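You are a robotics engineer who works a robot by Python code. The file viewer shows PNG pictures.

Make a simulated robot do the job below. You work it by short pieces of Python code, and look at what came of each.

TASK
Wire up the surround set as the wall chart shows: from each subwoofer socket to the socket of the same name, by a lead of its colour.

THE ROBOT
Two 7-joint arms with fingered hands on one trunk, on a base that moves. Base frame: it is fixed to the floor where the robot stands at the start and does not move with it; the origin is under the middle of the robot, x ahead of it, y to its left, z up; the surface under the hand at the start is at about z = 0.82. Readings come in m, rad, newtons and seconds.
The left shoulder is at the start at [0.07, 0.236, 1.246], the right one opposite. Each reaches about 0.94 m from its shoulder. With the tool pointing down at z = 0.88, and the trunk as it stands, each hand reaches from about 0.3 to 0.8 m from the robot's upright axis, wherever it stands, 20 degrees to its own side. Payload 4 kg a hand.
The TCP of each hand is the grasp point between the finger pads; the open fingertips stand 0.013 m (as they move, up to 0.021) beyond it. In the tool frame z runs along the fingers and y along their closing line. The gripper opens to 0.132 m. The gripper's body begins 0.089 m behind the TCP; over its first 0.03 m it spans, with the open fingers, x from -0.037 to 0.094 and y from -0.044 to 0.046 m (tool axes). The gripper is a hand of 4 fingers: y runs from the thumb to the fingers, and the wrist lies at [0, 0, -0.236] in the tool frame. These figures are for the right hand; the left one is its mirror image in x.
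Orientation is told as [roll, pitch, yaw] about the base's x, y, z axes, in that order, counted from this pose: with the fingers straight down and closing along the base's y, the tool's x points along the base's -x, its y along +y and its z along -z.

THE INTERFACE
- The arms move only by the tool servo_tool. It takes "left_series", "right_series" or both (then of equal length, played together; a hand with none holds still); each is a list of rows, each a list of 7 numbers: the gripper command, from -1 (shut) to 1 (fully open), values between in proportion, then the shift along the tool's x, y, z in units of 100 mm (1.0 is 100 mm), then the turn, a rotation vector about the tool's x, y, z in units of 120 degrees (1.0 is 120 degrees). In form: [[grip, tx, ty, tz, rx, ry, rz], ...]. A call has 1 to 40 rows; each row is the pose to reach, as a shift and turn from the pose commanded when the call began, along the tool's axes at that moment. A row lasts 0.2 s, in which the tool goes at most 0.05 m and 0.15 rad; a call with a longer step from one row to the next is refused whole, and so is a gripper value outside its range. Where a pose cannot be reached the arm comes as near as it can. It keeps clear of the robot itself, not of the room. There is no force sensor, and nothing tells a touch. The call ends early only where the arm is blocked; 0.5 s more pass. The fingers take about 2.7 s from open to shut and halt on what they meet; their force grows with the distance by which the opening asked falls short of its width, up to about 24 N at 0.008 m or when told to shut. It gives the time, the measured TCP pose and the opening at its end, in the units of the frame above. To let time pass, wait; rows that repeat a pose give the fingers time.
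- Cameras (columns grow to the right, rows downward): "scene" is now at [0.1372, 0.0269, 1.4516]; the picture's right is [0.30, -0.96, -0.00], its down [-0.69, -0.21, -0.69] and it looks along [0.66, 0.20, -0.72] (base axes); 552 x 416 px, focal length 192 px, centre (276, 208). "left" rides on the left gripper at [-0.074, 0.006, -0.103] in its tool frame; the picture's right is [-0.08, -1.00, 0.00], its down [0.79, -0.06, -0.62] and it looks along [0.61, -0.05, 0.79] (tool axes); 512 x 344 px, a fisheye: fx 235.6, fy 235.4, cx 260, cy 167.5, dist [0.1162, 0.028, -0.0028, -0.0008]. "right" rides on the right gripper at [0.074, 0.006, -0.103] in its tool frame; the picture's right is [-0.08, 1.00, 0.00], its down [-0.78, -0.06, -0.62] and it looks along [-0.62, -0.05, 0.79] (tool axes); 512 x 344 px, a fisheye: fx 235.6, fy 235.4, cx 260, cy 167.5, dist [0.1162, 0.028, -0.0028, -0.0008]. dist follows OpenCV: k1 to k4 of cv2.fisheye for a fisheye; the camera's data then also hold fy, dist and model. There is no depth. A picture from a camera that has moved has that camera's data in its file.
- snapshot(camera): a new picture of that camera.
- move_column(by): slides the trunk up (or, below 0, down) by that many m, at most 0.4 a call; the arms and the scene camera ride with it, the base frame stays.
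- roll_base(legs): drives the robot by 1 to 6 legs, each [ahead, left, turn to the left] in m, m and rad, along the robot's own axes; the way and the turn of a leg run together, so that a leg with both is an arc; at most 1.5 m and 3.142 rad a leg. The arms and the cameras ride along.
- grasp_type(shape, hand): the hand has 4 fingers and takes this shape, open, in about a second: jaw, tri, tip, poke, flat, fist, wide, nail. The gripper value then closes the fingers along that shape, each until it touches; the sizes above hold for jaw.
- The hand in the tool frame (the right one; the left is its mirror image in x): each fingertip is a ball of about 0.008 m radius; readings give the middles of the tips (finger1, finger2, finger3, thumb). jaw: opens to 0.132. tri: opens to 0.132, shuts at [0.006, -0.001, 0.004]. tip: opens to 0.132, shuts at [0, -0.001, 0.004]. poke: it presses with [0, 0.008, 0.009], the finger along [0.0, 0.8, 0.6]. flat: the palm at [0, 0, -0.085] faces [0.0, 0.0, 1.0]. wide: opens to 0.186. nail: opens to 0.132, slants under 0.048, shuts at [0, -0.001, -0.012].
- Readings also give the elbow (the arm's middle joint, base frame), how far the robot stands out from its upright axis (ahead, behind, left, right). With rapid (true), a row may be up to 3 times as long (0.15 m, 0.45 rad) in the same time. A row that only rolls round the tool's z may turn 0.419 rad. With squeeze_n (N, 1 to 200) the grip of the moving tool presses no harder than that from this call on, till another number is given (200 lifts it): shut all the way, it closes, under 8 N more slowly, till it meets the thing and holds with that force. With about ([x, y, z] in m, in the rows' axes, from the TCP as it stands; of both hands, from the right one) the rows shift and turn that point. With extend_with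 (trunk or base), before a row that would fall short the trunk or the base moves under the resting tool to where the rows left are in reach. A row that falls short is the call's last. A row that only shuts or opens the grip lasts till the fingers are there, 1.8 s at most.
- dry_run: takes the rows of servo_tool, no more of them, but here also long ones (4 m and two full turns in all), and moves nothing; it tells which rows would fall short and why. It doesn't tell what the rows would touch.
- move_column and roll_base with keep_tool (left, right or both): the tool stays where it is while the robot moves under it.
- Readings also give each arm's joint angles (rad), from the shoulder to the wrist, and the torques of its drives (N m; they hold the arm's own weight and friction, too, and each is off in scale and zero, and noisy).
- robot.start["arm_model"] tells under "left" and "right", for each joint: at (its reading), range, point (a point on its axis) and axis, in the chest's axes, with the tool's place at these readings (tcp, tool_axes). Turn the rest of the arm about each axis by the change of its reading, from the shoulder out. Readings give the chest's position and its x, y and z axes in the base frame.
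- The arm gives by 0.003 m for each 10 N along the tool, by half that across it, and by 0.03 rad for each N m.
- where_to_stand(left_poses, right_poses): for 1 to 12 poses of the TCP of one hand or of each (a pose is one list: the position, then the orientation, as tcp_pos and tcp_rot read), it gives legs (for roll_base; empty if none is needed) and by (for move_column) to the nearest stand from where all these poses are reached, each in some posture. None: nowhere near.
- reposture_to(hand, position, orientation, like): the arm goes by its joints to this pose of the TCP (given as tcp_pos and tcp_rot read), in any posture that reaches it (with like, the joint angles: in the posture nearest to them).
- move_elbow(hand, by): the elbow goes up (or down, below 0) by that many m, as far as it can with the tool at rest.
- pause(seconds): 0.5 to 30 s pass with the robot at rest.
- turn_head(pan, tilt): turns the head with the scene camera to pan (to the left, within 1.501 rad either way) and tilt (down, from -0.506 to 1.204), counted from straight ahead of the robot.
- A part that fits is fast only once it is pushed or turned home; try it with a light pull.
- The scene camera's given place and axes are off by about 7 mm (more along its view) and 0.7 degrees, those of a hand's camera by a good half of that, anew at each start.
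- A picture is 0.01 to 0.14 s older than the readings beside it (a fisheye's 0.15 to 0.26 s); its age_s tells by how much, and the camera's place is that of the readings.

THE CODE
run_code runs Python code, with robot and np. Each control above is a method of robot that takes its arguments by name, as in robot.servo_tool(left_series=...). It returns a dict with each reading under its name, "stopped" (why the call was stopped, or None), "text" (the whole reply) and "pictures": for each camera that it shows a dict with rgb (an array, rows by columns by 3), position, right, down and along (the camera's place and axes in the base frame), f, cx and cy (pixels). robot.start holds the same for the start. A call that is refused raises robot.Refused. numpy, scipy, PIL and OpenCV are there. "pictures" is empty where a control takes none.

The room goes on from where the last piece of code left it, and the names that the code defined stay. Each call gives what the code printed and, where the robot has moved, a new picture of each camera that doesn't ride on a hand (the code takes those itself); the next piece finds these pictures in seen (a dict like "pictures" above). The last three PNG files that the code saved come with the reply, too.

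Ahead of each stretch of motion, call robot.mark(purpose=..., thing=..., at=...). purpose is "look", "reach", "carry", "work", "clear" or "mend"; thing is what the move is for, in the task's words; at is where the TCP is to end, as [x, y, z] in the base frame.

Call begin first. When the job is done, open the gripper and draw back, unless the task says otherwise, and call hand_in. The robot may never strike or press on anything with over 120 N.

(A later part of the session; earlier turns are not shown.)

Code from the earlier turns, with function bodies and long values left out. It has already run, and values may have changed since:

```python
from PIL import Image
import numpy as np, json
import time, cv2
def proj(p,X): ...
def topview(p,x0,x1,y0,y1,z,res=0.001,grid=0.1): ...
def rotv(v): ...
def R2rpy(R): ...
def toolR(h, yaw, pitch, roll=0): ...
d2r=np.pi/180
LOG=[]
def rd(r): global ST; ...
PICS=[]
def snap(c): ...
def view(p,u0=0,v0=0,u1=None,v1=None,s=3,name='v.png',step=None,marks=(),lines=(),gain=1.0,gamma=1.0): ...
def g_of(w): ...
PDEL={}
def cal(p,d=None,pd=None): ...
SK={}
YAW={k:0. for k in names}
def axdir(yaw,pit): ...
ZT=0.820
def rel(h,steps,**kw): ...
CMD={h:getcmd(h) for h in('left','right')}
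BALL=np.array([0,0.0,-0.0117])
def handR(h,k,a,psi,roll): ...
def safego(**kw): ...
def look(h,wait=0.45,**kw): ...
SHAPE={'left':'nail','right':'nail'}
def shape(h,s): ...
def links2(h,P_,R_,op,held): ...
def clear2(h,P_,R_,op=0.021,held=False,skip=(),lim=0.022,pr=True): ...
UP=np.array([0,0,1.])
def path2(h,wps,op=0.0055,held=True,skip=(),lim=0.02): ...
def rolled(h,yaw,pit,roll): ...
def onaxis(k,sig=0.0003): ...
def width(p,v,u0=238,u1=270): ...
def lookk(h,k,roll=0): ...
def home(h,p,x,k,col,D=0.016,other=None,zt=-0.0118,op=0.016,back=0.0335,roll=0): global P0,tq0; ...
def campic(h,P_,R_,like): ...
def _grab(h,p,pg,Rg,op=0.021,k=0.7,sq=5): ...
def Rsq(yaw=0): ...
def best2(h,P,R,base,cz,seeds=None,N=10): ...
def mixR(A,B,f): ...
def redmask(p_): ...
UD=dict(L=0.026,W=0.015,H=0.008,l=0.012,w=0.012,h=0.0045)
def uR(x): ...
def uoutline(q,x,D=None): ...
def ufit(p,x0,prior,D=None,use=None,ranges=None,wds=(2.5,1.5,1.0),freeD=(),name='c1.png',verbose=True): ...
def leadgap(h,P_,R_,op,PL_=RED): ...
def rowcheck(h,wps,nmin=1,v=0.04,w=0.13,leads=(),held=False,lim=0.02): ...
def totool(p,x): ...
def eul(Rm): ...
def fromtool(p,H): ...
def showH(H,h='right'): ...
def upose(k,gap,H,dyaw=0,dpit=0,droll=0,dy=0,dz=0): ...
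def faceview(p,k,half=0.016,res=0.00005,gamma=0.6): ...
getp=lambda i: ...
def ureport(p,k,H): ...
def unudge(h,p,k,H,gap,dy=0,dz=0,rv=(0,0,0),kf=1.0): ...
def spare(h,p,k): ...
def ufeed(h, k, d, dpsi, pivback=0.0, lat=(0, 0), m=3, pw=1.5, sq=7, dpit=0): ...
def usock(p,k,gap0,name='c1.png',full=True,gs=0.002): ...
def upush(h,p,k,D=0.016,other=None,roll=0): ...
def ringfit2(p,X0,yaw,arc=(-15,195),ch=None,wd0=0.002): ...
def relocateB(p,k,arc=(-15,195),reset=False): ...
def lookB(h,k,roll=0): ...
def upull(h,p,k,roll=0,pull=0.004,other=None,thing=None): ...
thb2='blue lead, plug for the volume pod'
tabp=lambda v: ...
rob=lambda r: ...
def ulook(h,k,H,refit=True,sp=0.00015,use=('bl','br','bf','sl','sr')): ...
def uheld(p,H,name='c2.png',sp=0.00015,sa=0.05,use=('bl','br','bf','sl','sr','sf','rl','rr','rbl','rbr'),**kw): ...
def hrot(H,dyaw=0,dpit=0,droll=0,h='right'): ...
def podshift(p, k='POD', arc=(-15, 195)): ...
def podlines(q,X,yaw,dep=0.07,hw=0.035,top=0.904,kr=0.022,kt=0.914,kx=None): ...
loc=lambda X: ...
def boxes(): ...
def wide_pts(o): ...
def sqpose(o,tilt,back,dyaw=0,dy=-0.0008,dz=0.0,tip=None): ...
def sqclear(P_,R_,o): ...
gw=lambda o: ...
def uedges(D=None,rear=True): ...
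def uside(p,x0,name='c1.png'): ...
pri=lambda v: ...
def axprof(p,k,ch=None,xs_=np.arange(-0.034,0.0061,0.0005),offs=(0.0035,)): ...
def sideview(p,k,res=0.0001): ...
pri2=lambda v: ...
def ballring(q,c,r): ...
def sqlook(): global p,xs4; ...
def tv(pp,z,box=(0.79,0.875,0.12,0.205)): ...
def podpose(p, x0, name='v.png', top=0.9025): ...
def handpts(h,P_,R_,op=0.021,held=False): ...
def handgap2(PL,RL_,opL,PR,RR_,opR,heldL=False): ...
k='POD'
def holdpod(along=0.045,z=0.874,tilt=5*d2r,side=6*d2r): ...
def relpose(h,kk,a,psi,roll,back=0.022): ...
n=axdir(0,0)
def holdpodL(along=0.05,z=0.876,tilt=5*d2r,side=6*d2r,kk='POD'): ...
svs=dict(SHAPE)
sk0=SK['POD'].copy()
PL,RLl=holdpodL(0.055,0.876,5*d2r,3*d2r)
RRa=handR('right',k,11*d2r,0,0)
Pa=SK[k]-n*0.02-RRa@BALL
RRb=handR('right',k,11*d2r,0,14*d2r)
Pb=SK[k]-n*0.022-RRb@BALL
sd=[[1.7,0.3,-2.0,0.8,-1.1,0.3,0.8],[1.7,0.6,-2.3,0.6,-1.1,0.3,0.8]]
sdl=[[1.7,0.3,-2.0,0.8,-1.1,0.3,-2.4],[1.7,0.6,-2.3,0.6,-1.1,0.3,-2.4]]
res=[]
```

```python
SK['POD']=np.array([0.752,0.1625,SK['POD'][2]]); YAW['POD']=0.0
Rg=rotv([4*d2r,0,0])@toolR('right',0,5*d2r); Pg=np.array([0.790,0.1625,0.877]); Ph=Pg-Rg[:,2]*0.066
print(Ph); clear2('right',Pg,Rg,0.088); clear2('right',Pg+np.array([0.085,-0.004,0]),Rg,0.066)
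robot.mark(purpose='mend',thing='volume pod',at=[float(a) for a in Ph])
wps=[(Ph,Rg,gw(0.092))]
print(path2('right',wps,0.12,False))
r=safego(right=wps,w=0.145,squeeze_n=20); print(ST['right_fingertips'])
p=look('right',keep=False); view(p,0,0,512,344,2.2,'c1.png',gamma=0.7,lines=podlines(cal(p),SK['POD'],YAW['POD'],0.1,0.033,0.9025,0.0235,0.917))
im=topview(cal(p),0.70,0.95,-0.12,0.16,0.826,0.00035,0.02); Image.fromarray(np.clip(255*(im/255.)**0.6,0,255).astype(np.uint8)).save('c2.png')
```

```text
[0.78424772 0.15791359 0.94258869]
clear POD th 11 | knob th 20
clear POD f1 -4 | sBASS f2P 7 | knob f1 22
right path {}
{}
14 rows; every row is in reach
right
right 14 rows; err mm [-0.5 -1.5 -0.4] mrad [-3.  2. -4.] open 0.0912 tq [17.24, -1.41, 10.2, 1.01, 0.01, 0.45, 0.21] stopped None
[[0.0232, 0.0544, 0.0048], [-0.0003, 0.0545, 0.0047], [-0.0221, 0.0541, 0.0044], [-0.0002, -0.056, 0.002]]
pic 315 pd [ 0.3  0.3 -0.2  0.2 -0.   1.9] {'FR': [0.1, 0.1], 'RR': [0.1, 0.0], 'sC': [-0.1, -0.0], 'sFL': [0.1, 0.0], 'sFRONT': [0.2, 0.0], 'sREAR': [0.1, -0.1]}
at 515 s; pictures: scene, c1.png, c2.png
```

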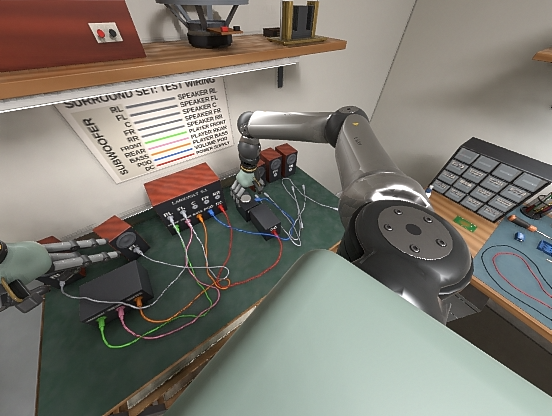

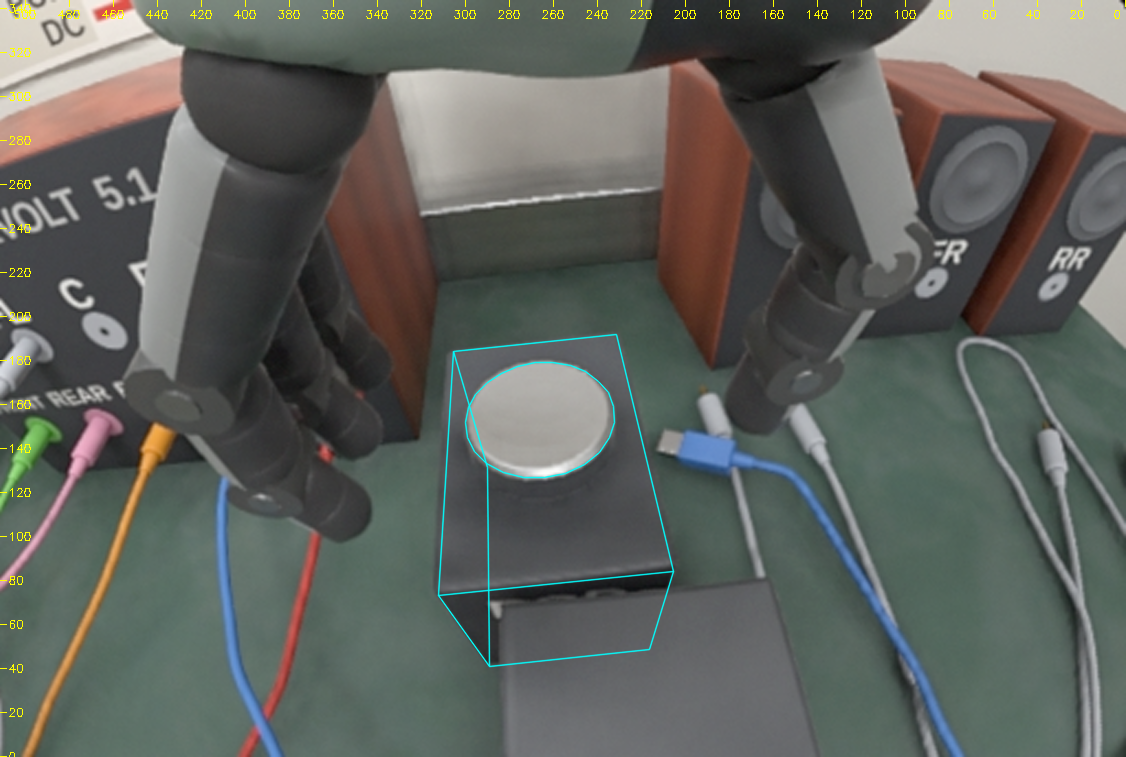

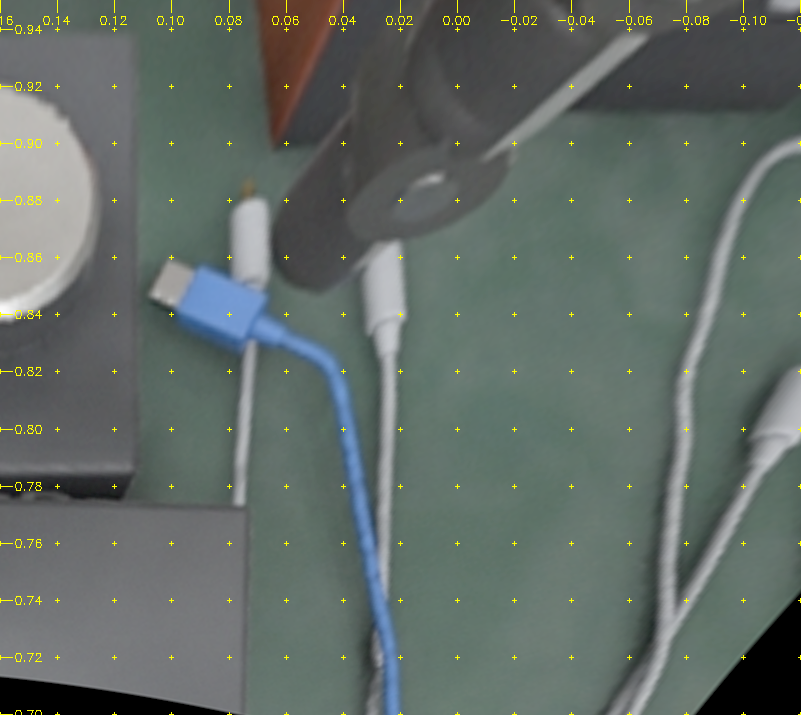

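```python
Pg=np.array([0.790,0.1630,0.877])
robot.mark(purpose='mend',thing='volume pod',at=[float(a) for a in Pg])
P_,R_=CMD['right']; d=Pg-P_
r=rel('right',[(gw(0.092),d*0.15),(gw(0.092),d*0.45),(gw(0.088),d*0.75),(gw(0.080),d*0.94),(gw(0.074),d),(-1,d)],squeeze_n=12)
print(ST['right_fingertips'])
p=look('right',keep=False); view(p,0,0,512,344,2.2,'c1.png',gamma=0.7,lines=podlines(cal(p),SK['POD'],YAW['POD'],0.1,0.033,0.9025,0.0235,0.917))
```

```text
right 6 rows; err mm [ 0.5 -1.1  0.5] mrad [-3.  2. -4.] open 0.0645 tq [18.16, 1.39, 9.8, 0.86, -0.17, 0.1, 0.26] stopped None
[[0.0231, 0.04, 0.0049], [0.0002, 0.04, 0.0047], [-0.0226, 0.0416, 0.0049], [0.0003, -0.043, 0.0032]]
pic 316 pd [ 0.4  0.2 -0.8  0.   0.5  1.1] {'FR': [0.1, 0.0], 'sBASS': [-0.0, -0.1], 'sFR': [-0.1, 0.0], 'sREAR': [0.1, -0.1]}
at 517 s; pictures: scene, c1.png
```

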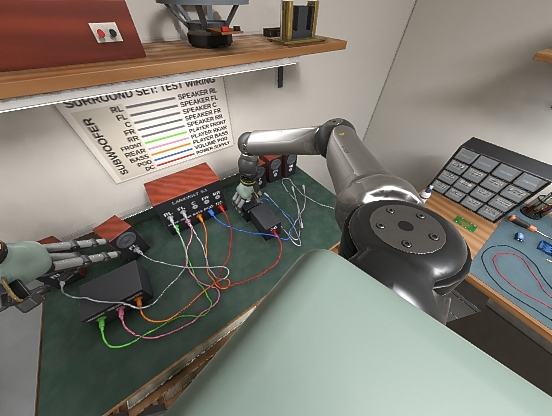

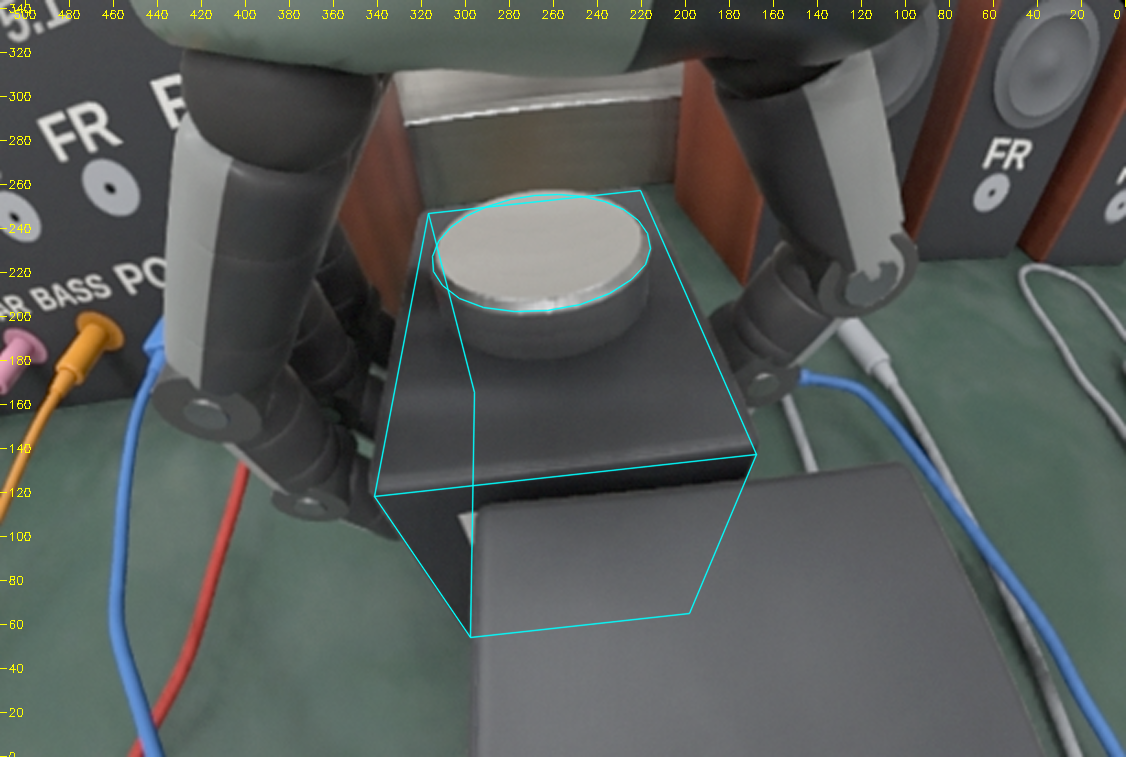

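```python
P_,R_=CMD['right']; Pn=P_+np.array([0.091,-0.0070,0.0008]); Rn=rotv([0,0,-1.5*d2r])@R_
robot.mark(purpose='mend',thing='volume pod',at=[float(a) for a in Pn])
clear2('right',Pn,Rn,0.066)
r=safego(right=[(Pn,Rn)],v=0.018)
print(ST['right_fingertips'])
SK['POD']=np.array([0.843,0.1565,SK['POD'][2]]); YAW['POD']=-1.5*d2r
p=look('right',keep=False); view(p,0,0,512,344,2.2,'c1.png',gamma=0.7,lines=podlines(cal(p),SK['POD'],YAW['POD'],0.1,0.033,0.9025,0.0235,0.917),marks=[proj(cal(p),SK['POD'])[0]])
```

```text
clear POD f1 -1 | sBASS f2P 10
7 rows; every row is in reach
right
right 7 rows; err mm [1.5 0.1 0. ] mrad [-3. -2.  0.] open 0.0651 tq [24.86, 1.0, 7.41, -0.59, 0.32, 0.25, 0.29] stopped None
[[0.0231, 0.04, 0.0049], [0.0002, 0.04, 0.0047], [-0.0226, 0.0408, 0.005], [0.0004, -0.0436, 0.0041]]
pic 317 pd [-0.5  0.9 -0.5  2.1  1.  -9.3] {'C': [-0.4, -1.0], 'FR': [0.0, 0.0], 'POD': [0.2, 0.3]}
at 519 s; pictures: scene, c1.png
```

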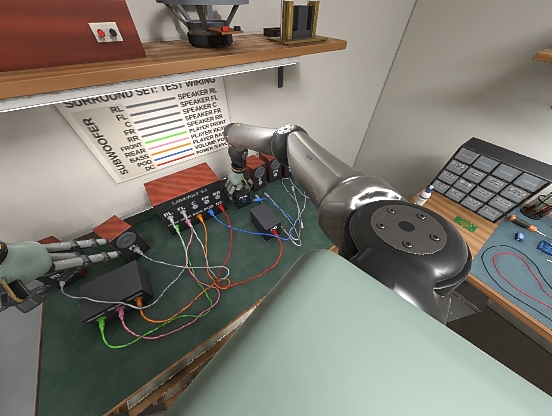

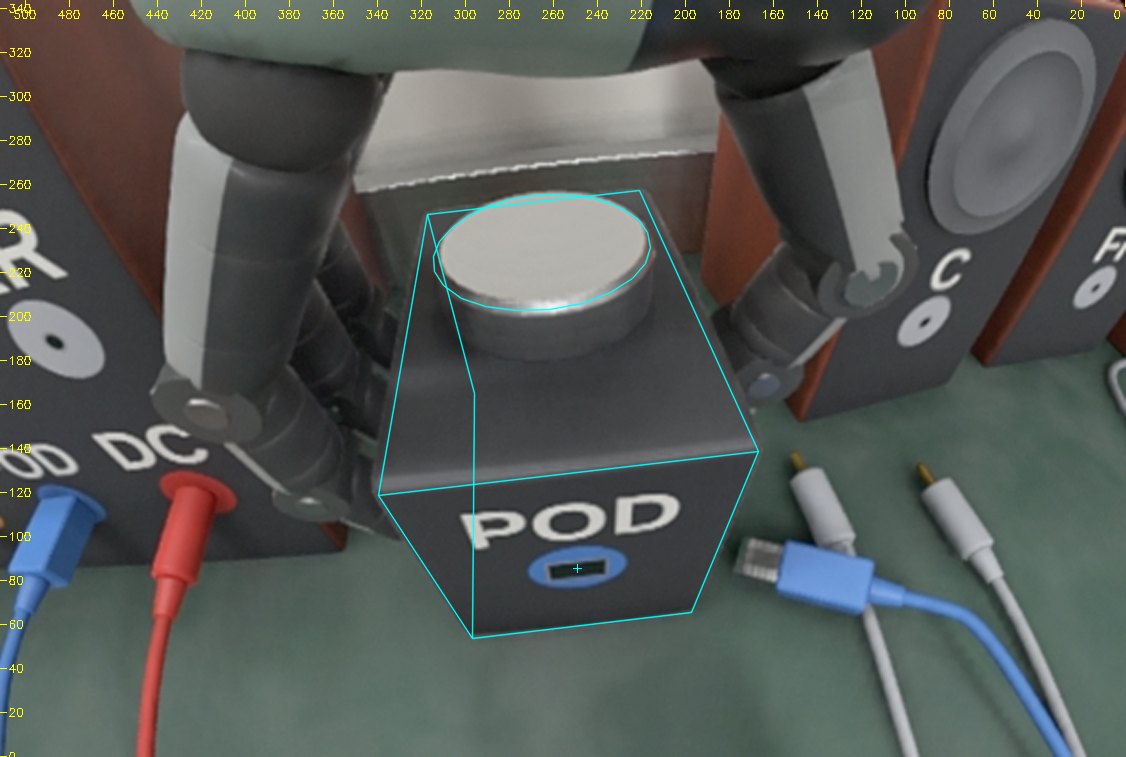

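```python
pA,pB,pC=PICS[315],PICS[316],PICS[317]
PDEL[317]=np.zeros(6)
def bluecenter(pp,z,xs,y0=-0.02,y1=0.07):
    ys=np.arange(y0,y1,0.0002); out=[]
    for x in xs:
        uv=proj(cal(pp),np.c_[np.full(len(ys),x),ys,np.full(len(ys),z)]).astype(np.float32); im=cv2.remap(pp['rgb'],uv[None,:,0],uv[None,:,1],cv2.INTER_LINEAR)[0].astype(float)
        s=np.clip(im[:,2]-im[:,0]-40,0,None); out.append((s*ys).sum()/s.sum() if s.sum()>0 else np.nan)
    return np.array(out)
xs=np.array([0.77,0.785,0.80,0.812])
for z in(0.822,0.826,0.83,0.834,0.838,0.842):
    print(z,[ (bluecenter(pp,z,xs)*1000).round(1).tolist() for pp in(pA,pB,pC)])
view(pC,40,30,200,150,7,'c1.png',gamma=0.7)
```

```text
0.822 [[30.8, 33.4, 35.9, 38.2], [25.9, 27.9, 30.2, 32.2], [nan, 28.6, 30.8, 33.3]]
0.826 [[33.4, 35.9, 38.4, 40.8], [29.8, 31.7, 33.9, 36.1], [nan, 31.9, 34.1, 36.7]]
0.83 [[36.0, 38.5, 41.0, 43.5], [33.7, 35.6, 37.7, 40.0], [nan, 35.2, 37.5, 40.1]]
0.834 [[38.5, 41.1, 43.6, 46.2], [37.4, 39.4, 41.7, 44.3], [nan, 38.6, 40.8, 43.5]]
0.838 [[41.1, 43.5, 46.2, 49.4], [41.1, 43.2, 45.7, 48.7], [nan, 41.9, 44.2, 46.9]]
0.842 [[43.5, 46.0, 48.8, 52.9], [45.0, 47.1, 49.6, 53.9], [nan, 45.2, 47.5, 50.3]]
at 519 s; pictures: c1.png
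```

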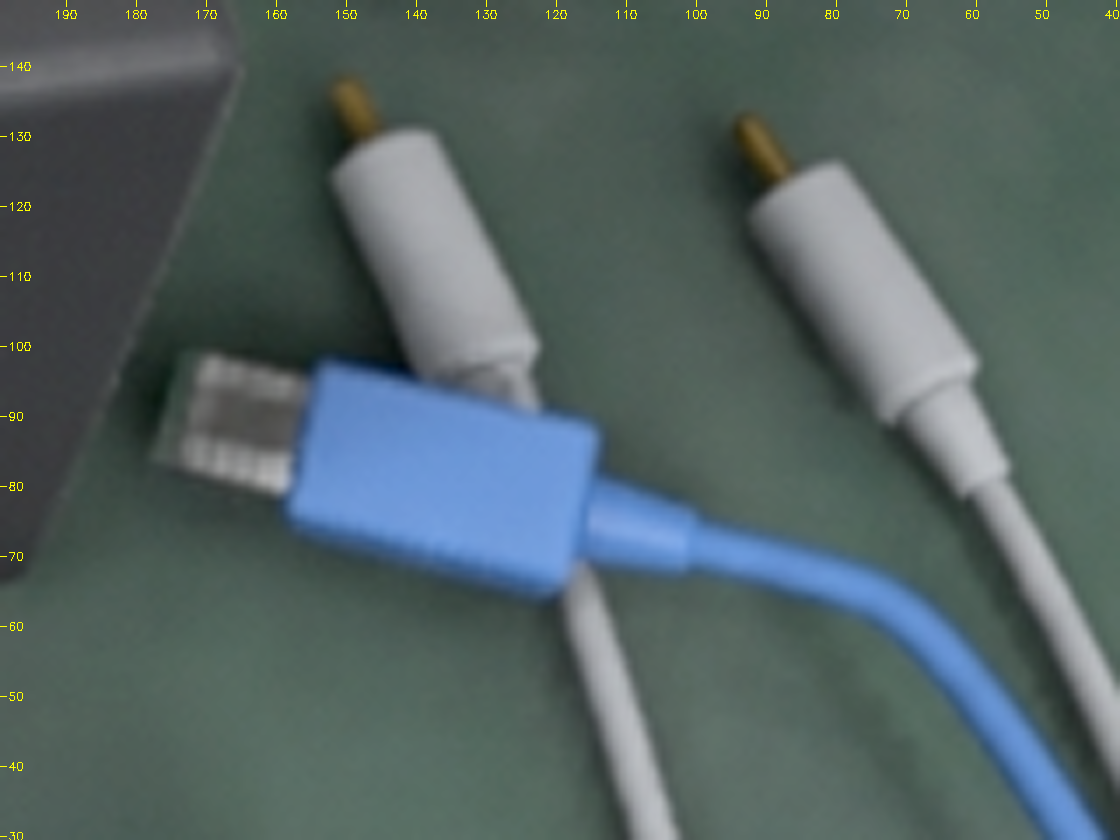

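```python
P_,R_=CMD['right']; Rl=toolR('right',9*d2r,12*d2r); Bl=np.array([0.803,0.0465,0.8385]); Pl=Bl-Rl@BALL; Hl=Pl-Rl[:,2]*0.075
robot.mark(purpose='clear',thing='volume pod',at=[float(a) for a in Hl])
u=np.array([0,-0.0015,0]); rel('right',[(gw(0.080),u*0.5),(gw(0.080),u)])
P1=CMD['right'][0]
wps=[(P1-R_[:,2]*0.035,R_),(P1-R_[:,2]*0.070+np.array([-0.012,-0.004,0]),R_),(np.array([0.815,0.085,0.948]),mixR(R_,Rl,0.7)),(Hl,Rl)]
res=rowcheck('right',wps)
```

```text
right 2 rows; err mm [-0.4  0.5  0.6] mrad [-3. -2.  0.] open 0.0783 tq [22.68, 0.27, 6.88, -0.09, -0.12, 0.36, 0.29] stopped None
right 8 rows {'POD': (4.0, 'f3', 0), 'sBASS': (9.0, 'f2P', 0), 'knob': (7.0, 'f2', 1), 'DC': (11.0, 'f1D', 7)}
at 521 s; pictures: scene
```

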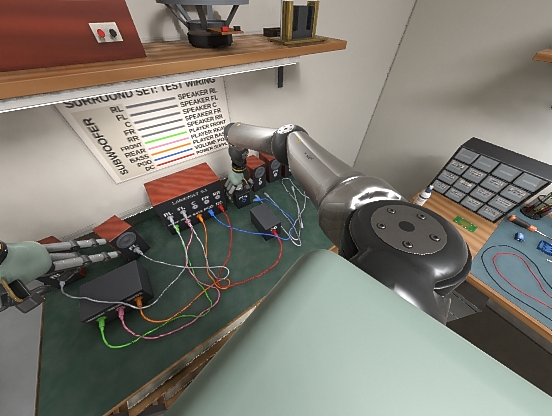

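```python
Hl=Pl-Rl[:,2]*0.085+np.array([0.012,0,0])
wps=[(P1+UP*0.036,R_),(P1+UP*0.072+np.array([-0.010,-0.002,0]),R_),(np.array([0.820,0.09,0.950]),mixR(R_,Rl,0.7)),(Hl,Rl)]
res=rowcheck('right',wps,v=0.035)
if min(v[0] for v in res.values())>=4:
    r=safego(right=wps,v=0.035); SHAPE['right']='nail'; clear2('right',Hl,Rl,0.132); shape('right','nail')
    p=look('right',keep=False); view(p,0,0,512,344,2.2,'c1.png',gamma=0.7,lines=podlines(cal(p),SK['POD'],YAW['POD'],0.1,0.033,0.9025,0.0235,0.917),marks=[proj(cal(p),SK['POD'])[0],proj(cal(p),Bl)[0]])
    pD=p
    for z in(0.83,0.834,0.838,0.842): print(z,[ (bluecenter(pp,z,xs)*1000).round(1).tolist() for pp in(pA,pB,pD)])
```

```text
right 8 rows {'POD': (5.0, 'f3', 0), 'sBASS': (9.0, 'f2P', 0), 'knob': (10.0, 'f2', 1)}
8 rows; every row is in reach
right
right 8 rows; err mm [-0.5  0.4  0.3] mrad [-2. -3. -1.] open 0.0783 tq [15.09, -0.34, 9.83, 0.71, 0.2, 0.42, 0.19] stopped None
clear DC f1 10
right nail open 0.1314 t 525.1
pic 318 pd [ 0.  -0.3 -0.7 -0.6  0.7 -0.1] {'C': [-0.0, -0.1], 'RR': [0.0, 0.0], 'sFR': [0.0, -0.0], 'sPOD': [0.0, -0.1], 'sRR': [-0.1, -0.0]}
0.83 [[36.0, 38.5, 41.0, 43.5], [33.7, 35.6, 37.7, 40.0], [40.1, 43.4, 46.1, 48.9]]
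0.834 [[38.5, 41.1, 43.6, 46.2], [37.4, 39.4, 41.7, 44.3], [40.4, 43.7, 46.3, 49.5]]
0.838 [[41.1, 43.5, 46.2, 49.4], [41.1, 43.2, 45.7, 48.7], [40.6, 43.9, 46.5, 50.2]]
0.842 [[43.5, 46.0, 48.8, 52.9], [45.0, 47.1, 49.6, 53.9], [40.8, 44.1, 46.8, 51.3]]
at 525 s; pictures: scene, c1.png
```

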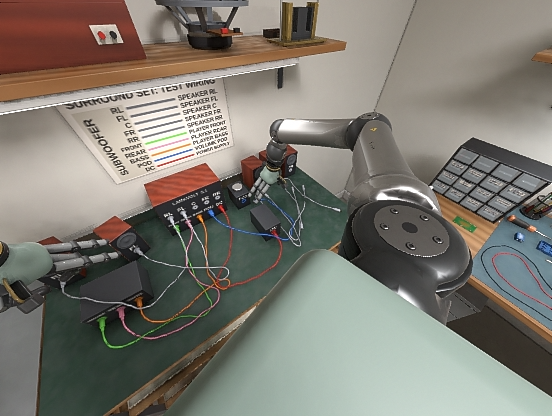

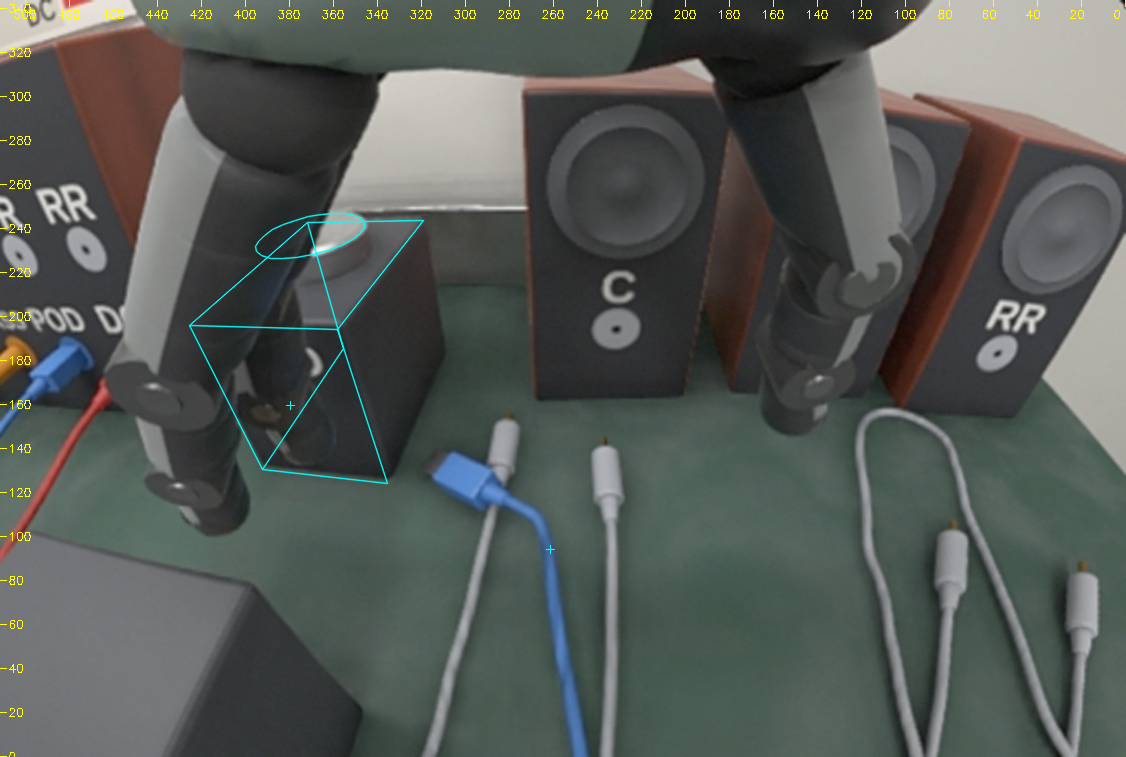

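```python
Bl=np.array([0.805,0.0478,0.8385]); Pl=Bl-Rl@BALL
robot.mark(purpose='mend',thing=thb2,at=[float(a) for a in Pl])
wps=[(Pl+np.array([-0.001,0,0.04]),Rl,g_of(0.016)),(Pl,Rl)]
res=rowcheck('right',wps,nmin=13)
if min(v[0] for v in res.values())>=2:
    r=safego(right=wps,nmin=13)
    p=look('right',keep=False); view(p,160,60,380,220,5,'c1.png',gamma=0.7,marks=[proj(cal(p),Bl)[0]]); print(ST['right_fingertips'])
```

```text
right 13 rows {'DC': (7.0, 'f1', 1), 'table': (6.0, 'f1', 12)}
13 rows; every row is in reach
right
right 13 rows; err mm [ 1.2 -1.3  0.4] mrad [-2. -3. -1.] open 0.0163 tq [15.77, 2.04, 9.08, 0.69, 0.2, 0.25, 0.29] stopped None
pic 319 pd [ 0.2  0.3 -0.3 -0.3  0.2  0.7] {'C': [0.0, -0.1], 'RR': [0.0, 0.1], 'sDC': [-0.0, -0.0]}
[[0.0231, 0.1007, -0.0093], [-0.0006, 0.0145, -0.0118], [-0.0232, 0.1033, -0.0116], [-0.0009, -0.0196, -0.0128]]
at 528 s; pictures: scene, c1.png
```

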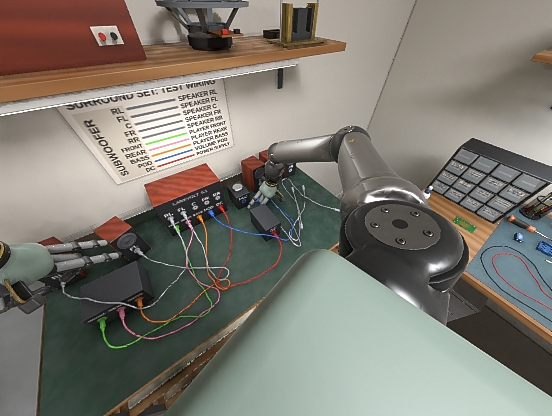

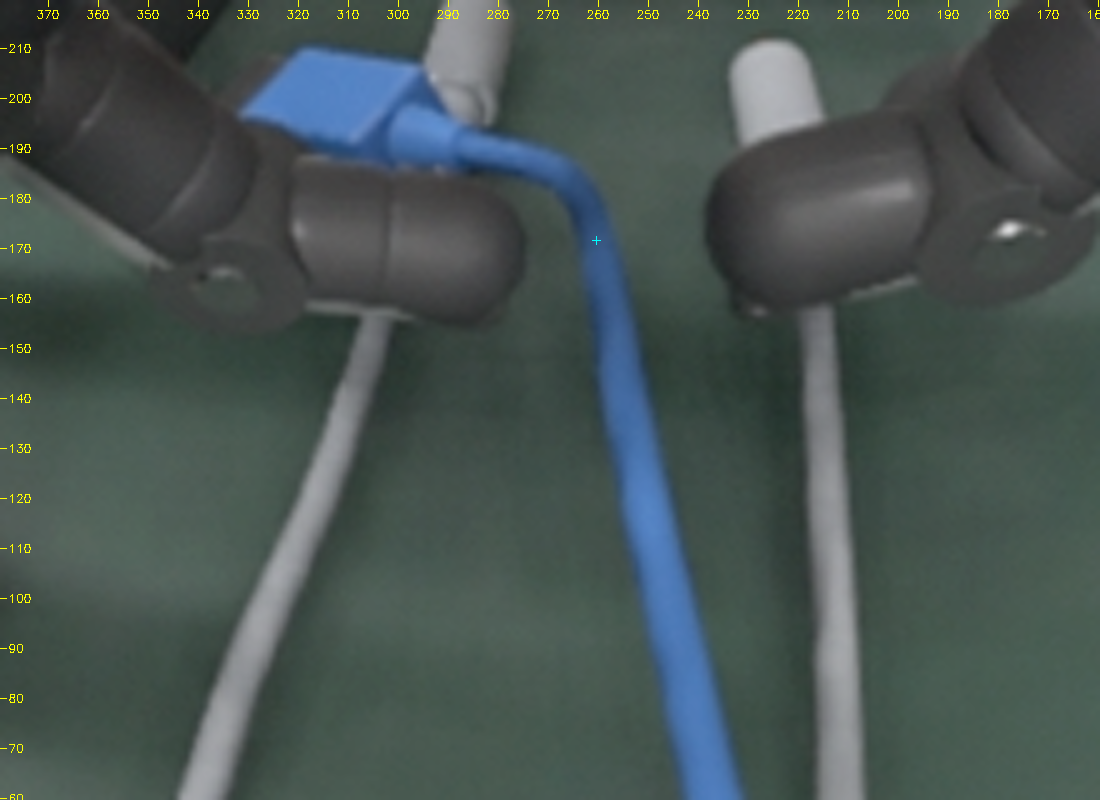

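```python
robot.mark(purpose='mend',thing=thb2,at=[float(a) for a in Pl+np.array([-0.004,-0.008,0.022])])
r=rel('right',[(-1,(0,0,0)),(-1,(0,0,0.006)),(-1,(-0.002,-0.003,0.015)),(-1,(-0.004,-0.008,0.022))],squeeze_n=15)
p=look('right',keep=False); view(p,120,40,400,260,4,'c1.png',gamma=0.7); print(ST['right_fingertips'])
ps=snap('scene'); view(ps,220,160,320,260,9,'c2.png',gamma=0.7)
```

```text
right 4 rows; err mm [ 1.6 -0.1 -1. ] mrad [-2. -3. -1.] open 0.0001 tq [15.64, 2.16, 9.26, 0.96, 0.06, 0.27, 0.27] stopped None
pic 320 pd [-0.3 -0.3  0.7 -0.5 -0.6 -0.7] {'C': [0.0, 0.1], 'RR': [-0.1, -0.0], 'sDC': [0.0, -0.1]}
[[0.0225, 0.0908, -0.0021], [0.0001, 0.0035, -0.011], [-0.0227, 0.0893, -0.002], [0.0005, -0.0087, -0.0138]]
at 530 s; pictures: scene, c1.png, c2.png
```

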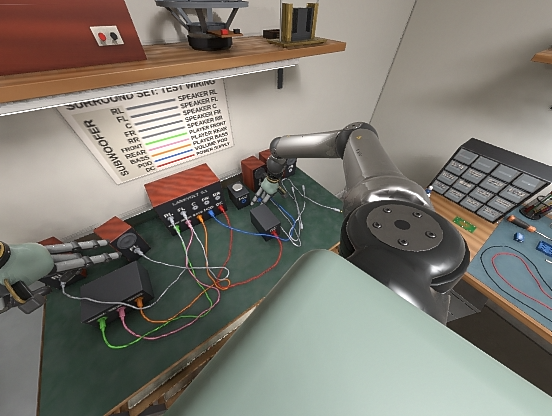

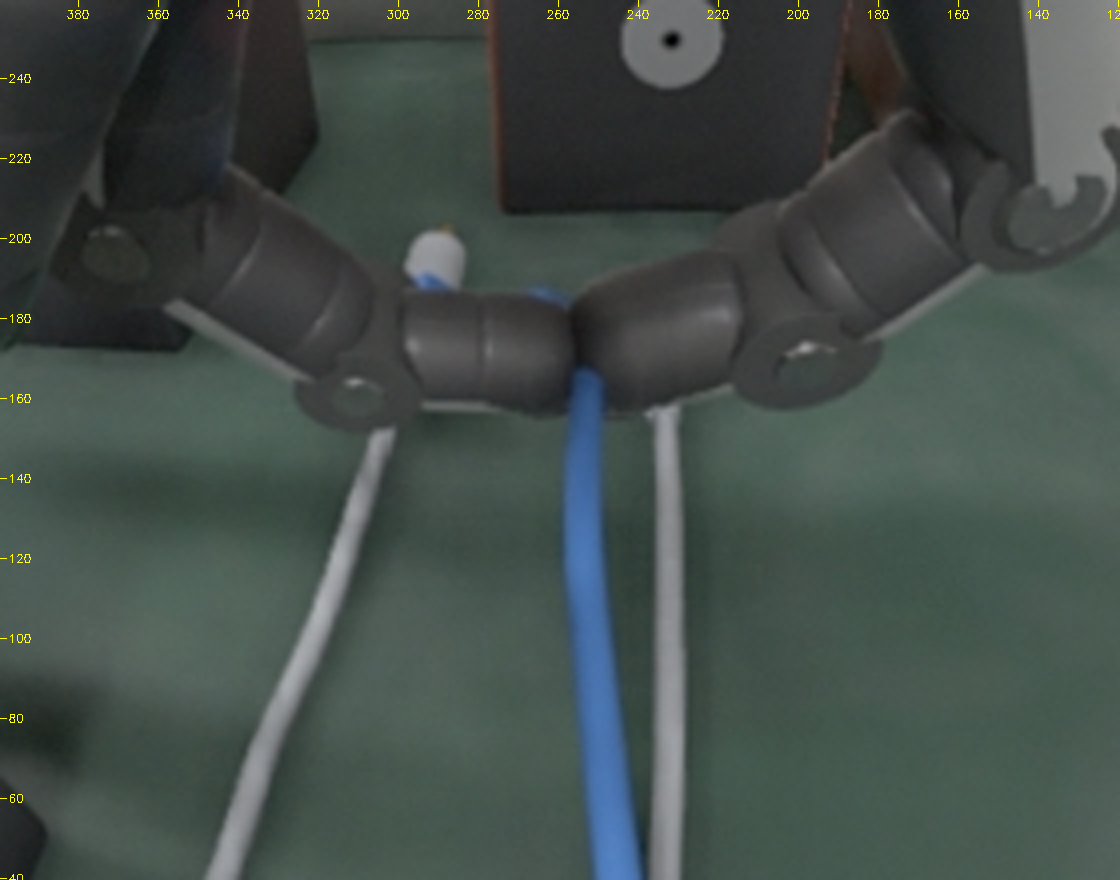

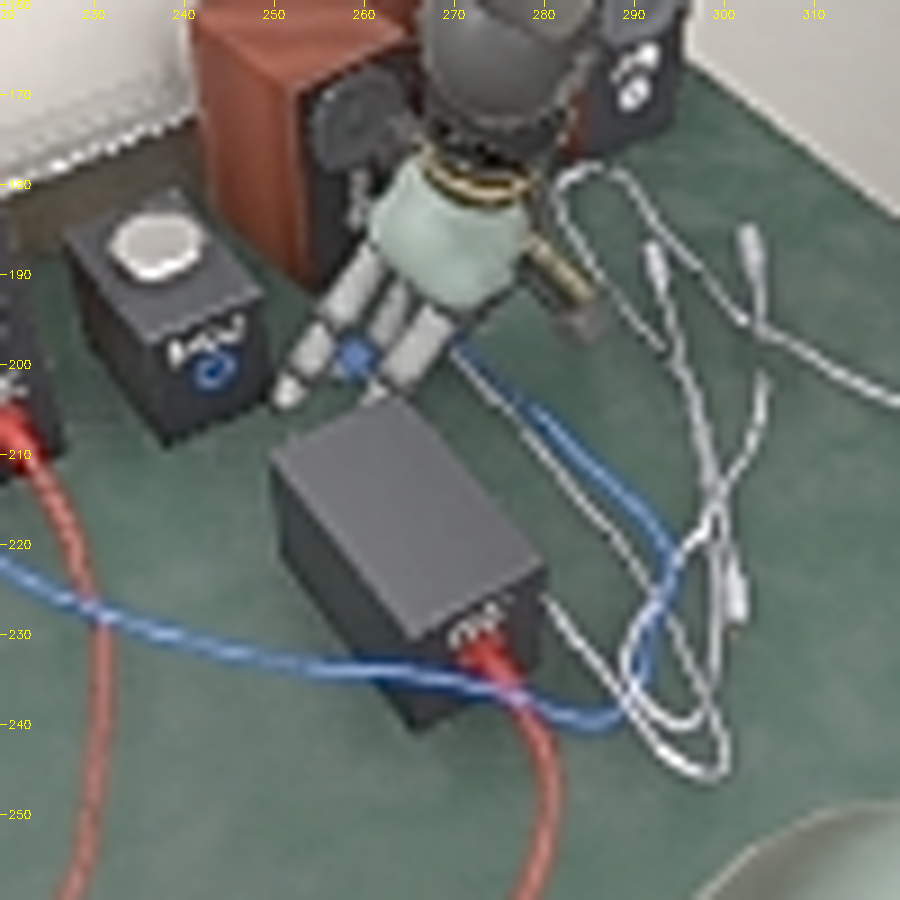

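```python
P_,R_=CMD['right']; Rd=rolled('right',-16*d2r,12*d2r,8*d2r); Bd=np.array([0.786,-0.056,0.838]); Pd=Bd-Rd@BALL
robot.mark(purpose='mend',thing=thb2,at=[float(a) for a in Pd])
wps=[(P_+np.array([-0.006,-0.022,0.014]),mixR(R_,Rd,0.25)),(Pd+np.array([0.003,0.020,0.028]),mixR(R_,Rd,0.85)),(Pd,Rd)]
res=rowcheck('right',wps,v=0.02,held=True)
r=safego(right=wps,v=0.02)
p=look('right',keep=False); view(p,120,40,400,260,4,'c1.png',gamma=0.7); print(ST['right_fingertips'])
ps=snap('scene'); view(ps,220,160,320,260,9,'c2.png',gamma=0.7)
```

```text
right 8 rows {'DC': (11.0, 'f1DP3', 0), 'table': (7.0, 'th', 7)}
8 rows; every row is in reach
right
right 8 rows; err mm [ 0.2 -1.  -0.1] mrad [-1.  2. -3.] open 0.0001 tq [14.31, 5.36, 8.23, -0.1, 0.18, 0.36, 0.3] stopped None
pic 322 pd [ 0.1  0.2  0.5 -0.1 -0.6  0.2] {'FR': [0.0, 0.1]}
[[0.023, 0.0864, -0.0006], [0.0001, 0.0035, -0.011], [-0.0222, 0.078, 0.0035], [0.0005, -0.0087, -0.0138]]
at 532 s; pictures: scene, c1.png, c2.png
```

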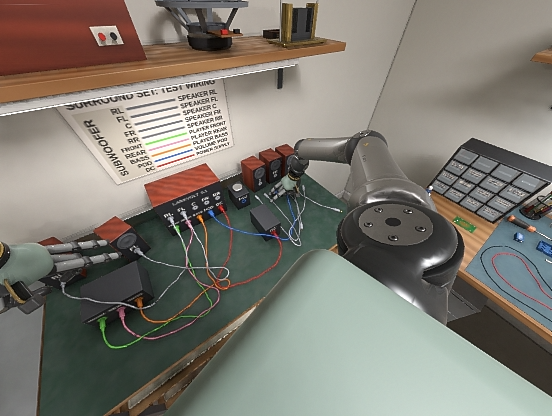

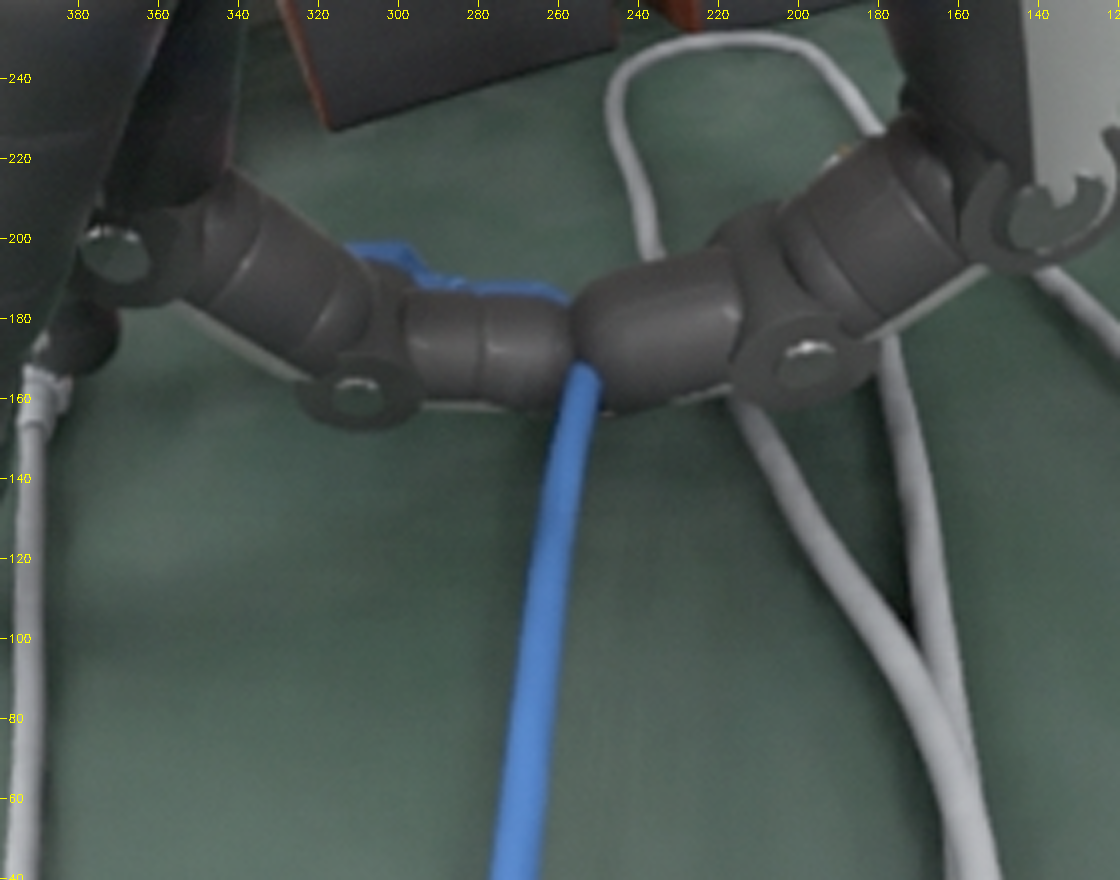

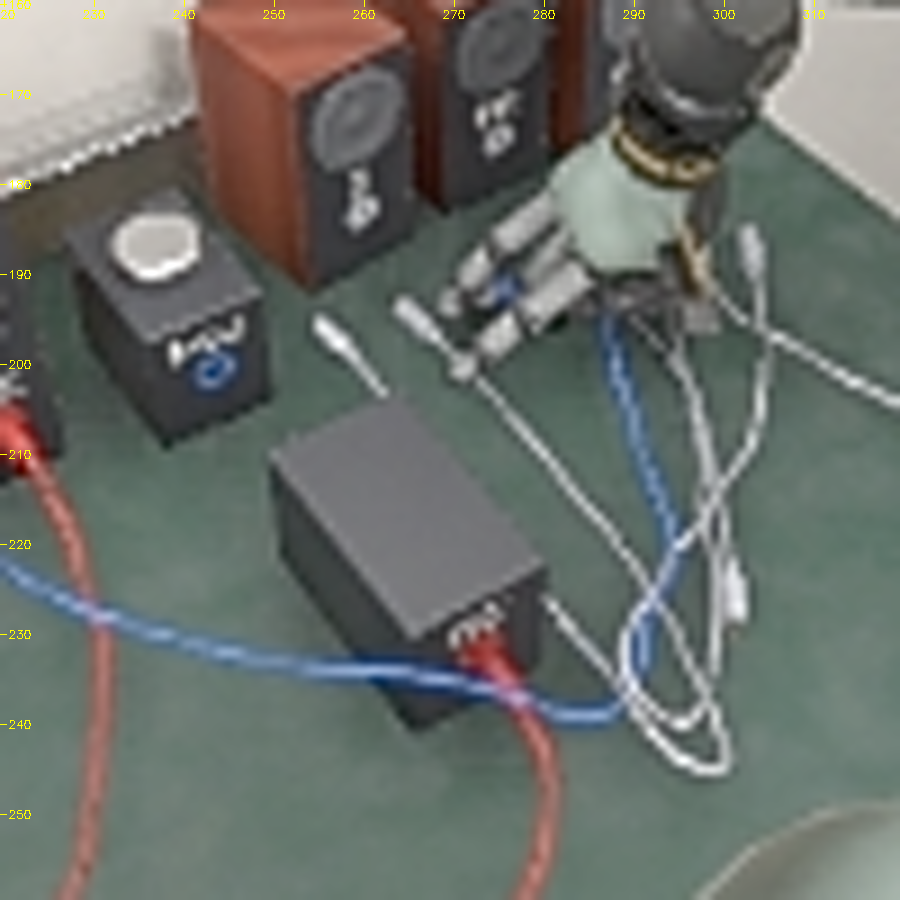

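```python
P_,R_=CMD['right']; yw=40*d2r; cB=np.array([0.822,-0.028,0.826]); Rh=rolled('right',yw,13*d2r,3*d2r); Ph=cB+np.array([0,0,0.052])-0.015*axdir(yw,0)-Rh@BALL
robot.mark(purpose='reach',thing=thb2,at=[float(a) for a in Ph])
rel('right',[(g_of(0.018),(0,0,0)),(g_of(0.018),(0,0,0))],squeeze_n=15)
wps=[(P_+np.array([0,0,0.026]),R_,g_of(0.027)),(Ph,Rh)]
res=rowcheck('right',wps)
r=safego(right=wps,w=0.145)
p=look('right',keep=False); view(p,150,50,370,220,5,'c1.png',gamma=0.7)
im=topview(cal(p),0.74,0.90,-0.10,0.06,0.8306,0.0002,0.01); Image.fromarray(np.clip(255*(im/255.)**0.6,0,255).astype(np.uint8)).save('c2.png')
```

```text
right 2 rows; err mm [ 0.3 -0.9 -0.1] mrad [-1.  2. -3.] open 0.0191 tq [14.29, 4.97, 8.3, -0.34, 0.22, 0.44, 0.27] stopped None
right 10 rows {}
9 rows; every row is in reach
right
right 9 rows; err mm [-0.  -0.2 -0. ] mrad [ 0. -2.  1.] open 0.0252 tq [16.85, 1.26, 6.93, -1.61, 0.07, 0.45, 0.3] stopped None
pic 324 pd [ 0.6 -1.   0.  -0.4 -0.3 -1.2] {'C': [-0.2, 0.0]}
(p, x0, prior, D=None, use=None, ranges=None, wds=(2.5, 1.5, 1.0), freeD=(), name='c1.png', verbose=True)
at 536 s; pictures: scene, c1.png, c2.png
```

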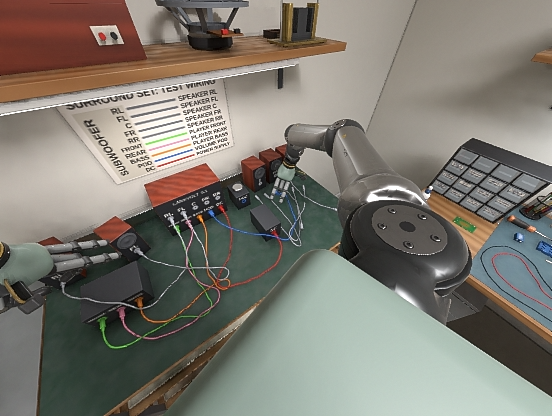

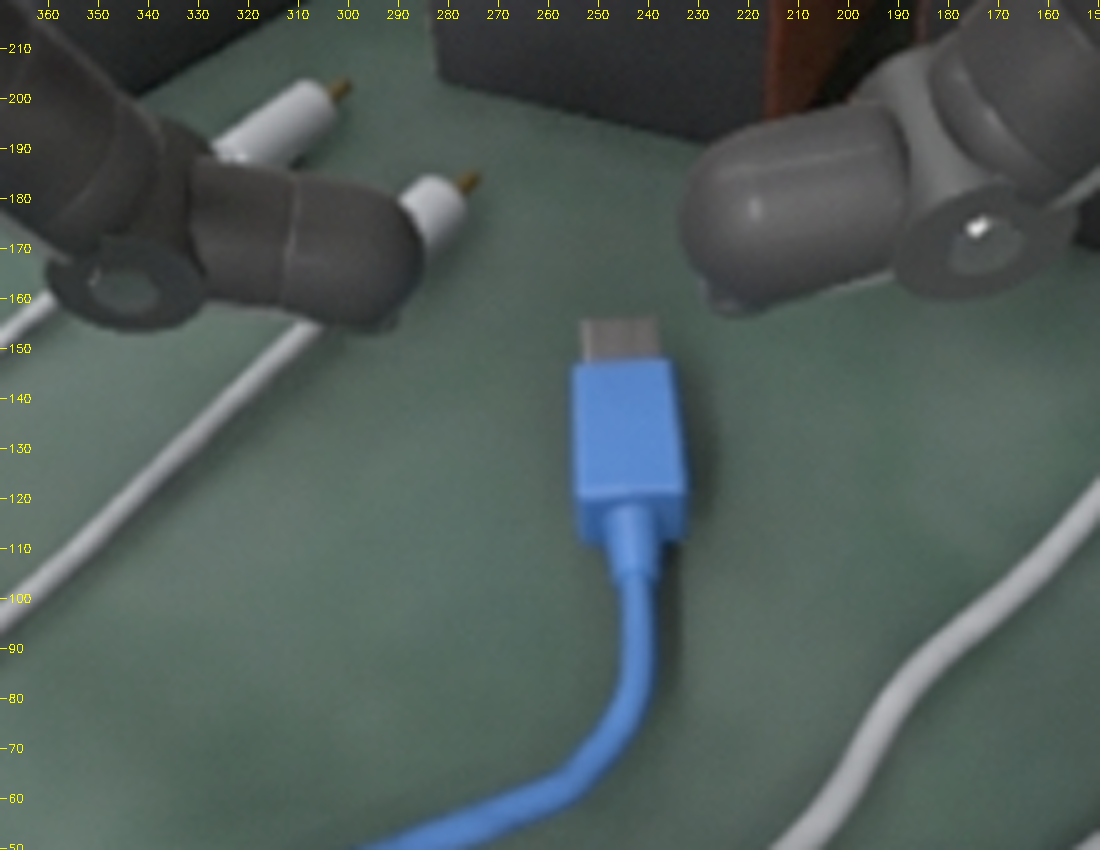

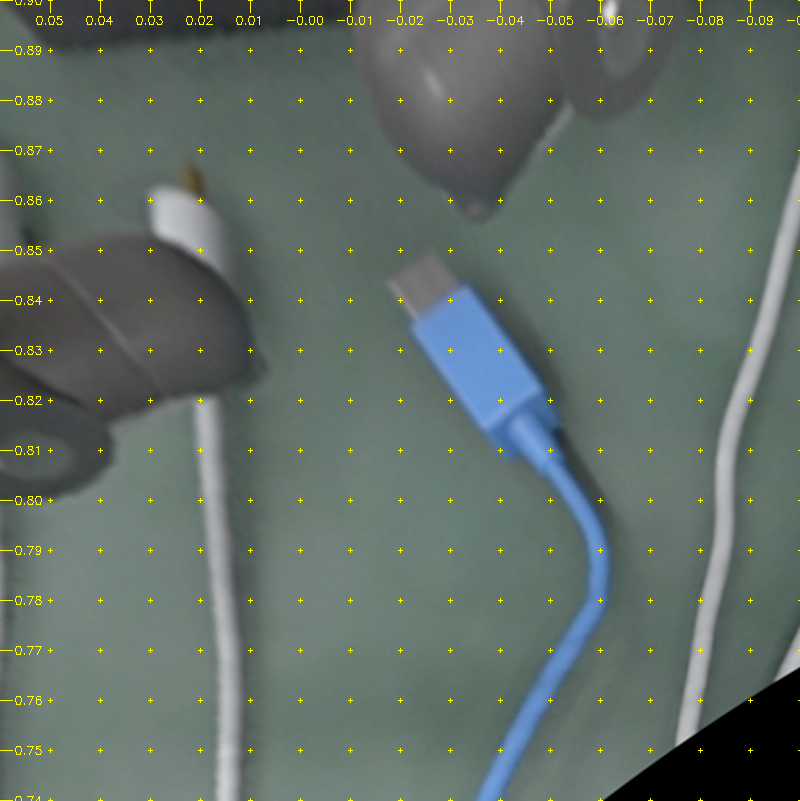

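```python
for nm,v in list(globals().items()):
    if isinstance(v,tuple) and len(v)==2 and isinstance(v[0],np.ndarray) and v[0].shape==(3,) and isinstance(v[1],np.ndarray) and v[1].shape==(3,3) and np.linalg.norm(v[0])<0.05:
        print(nm,end=' '); showH(v)
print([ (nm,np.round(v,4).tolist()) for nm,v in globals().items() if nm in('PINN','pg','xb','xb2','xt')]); print(R2rpy(Rg) if 'Rg' in globals() else None)
xt,_=ufit(p,np.array([0.839,-0.028,ZT+0.0053,36.5*d2r,0,0]),lambda v:np.r_[(v[2]-ZT-0.0053)/0.0003,v[4]/0.02,v[5]/0.02],name='c1.png')
print(xt[:3].round(4),(xt[3:]/d2r).round(1))
# earlier blue picks in the log
for i,L_ in enumerate(LOG):
    if 'right_opening' in L_ and L_['right_shape']=='nail' and 0.009<L_['right_opening']<0.0155 and L_['right_tcp_pos'][2]<0.83: print(i,L_['time'],L_['right_tcp_pos'],L_['right_tcp_rot'],L_['right_opening'],L_['right_fingertips'])
```

```text
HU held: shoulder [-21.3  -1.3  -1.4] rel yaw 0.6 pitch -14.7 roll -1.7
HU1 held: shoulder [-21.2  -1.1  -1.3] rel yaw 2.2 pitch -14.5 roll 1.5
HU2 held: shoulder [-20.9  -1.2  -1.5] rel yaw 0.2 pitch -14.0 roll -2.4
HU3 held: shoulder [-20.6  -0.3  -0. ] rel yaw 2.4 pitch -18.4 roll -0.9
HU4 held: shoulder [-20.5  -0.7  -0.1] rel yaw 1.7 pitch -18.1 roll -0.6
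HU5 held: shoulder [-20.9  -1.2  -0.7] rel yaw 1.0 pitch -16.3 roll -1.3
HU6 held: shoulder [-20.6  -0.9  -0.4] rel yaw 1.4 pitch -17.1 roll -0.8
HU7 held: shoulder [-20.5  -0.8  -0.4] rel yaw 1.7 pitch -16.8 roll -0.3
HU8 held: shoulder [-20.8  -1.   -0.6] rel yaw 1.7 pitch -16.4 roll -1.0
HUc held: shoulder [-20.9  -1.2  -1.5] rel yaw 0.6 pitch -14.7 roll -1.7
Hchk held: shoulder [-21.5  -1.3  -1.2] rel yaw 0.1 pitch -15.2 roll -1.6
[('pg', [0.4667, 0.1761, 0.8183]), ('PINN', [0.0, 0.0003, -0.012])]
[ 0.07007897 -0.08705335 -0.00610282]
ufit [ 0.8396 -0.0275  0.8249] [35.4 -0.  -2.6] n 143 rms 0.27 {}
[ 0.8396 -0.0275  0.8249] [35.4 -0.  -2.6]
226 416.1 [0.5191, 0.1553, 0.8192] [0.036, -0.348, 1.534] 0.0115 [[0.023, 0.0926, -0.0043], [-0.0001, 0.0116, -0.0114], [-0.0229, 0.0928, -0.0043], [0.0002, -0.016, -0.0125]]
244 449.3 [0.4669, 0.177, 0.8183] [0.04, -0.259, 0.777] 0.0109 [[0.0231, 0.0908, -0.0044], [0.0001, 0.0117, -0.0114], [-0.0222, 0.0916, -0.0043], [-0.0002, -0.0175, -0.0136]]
at 536 s; pictures: c1.png
```

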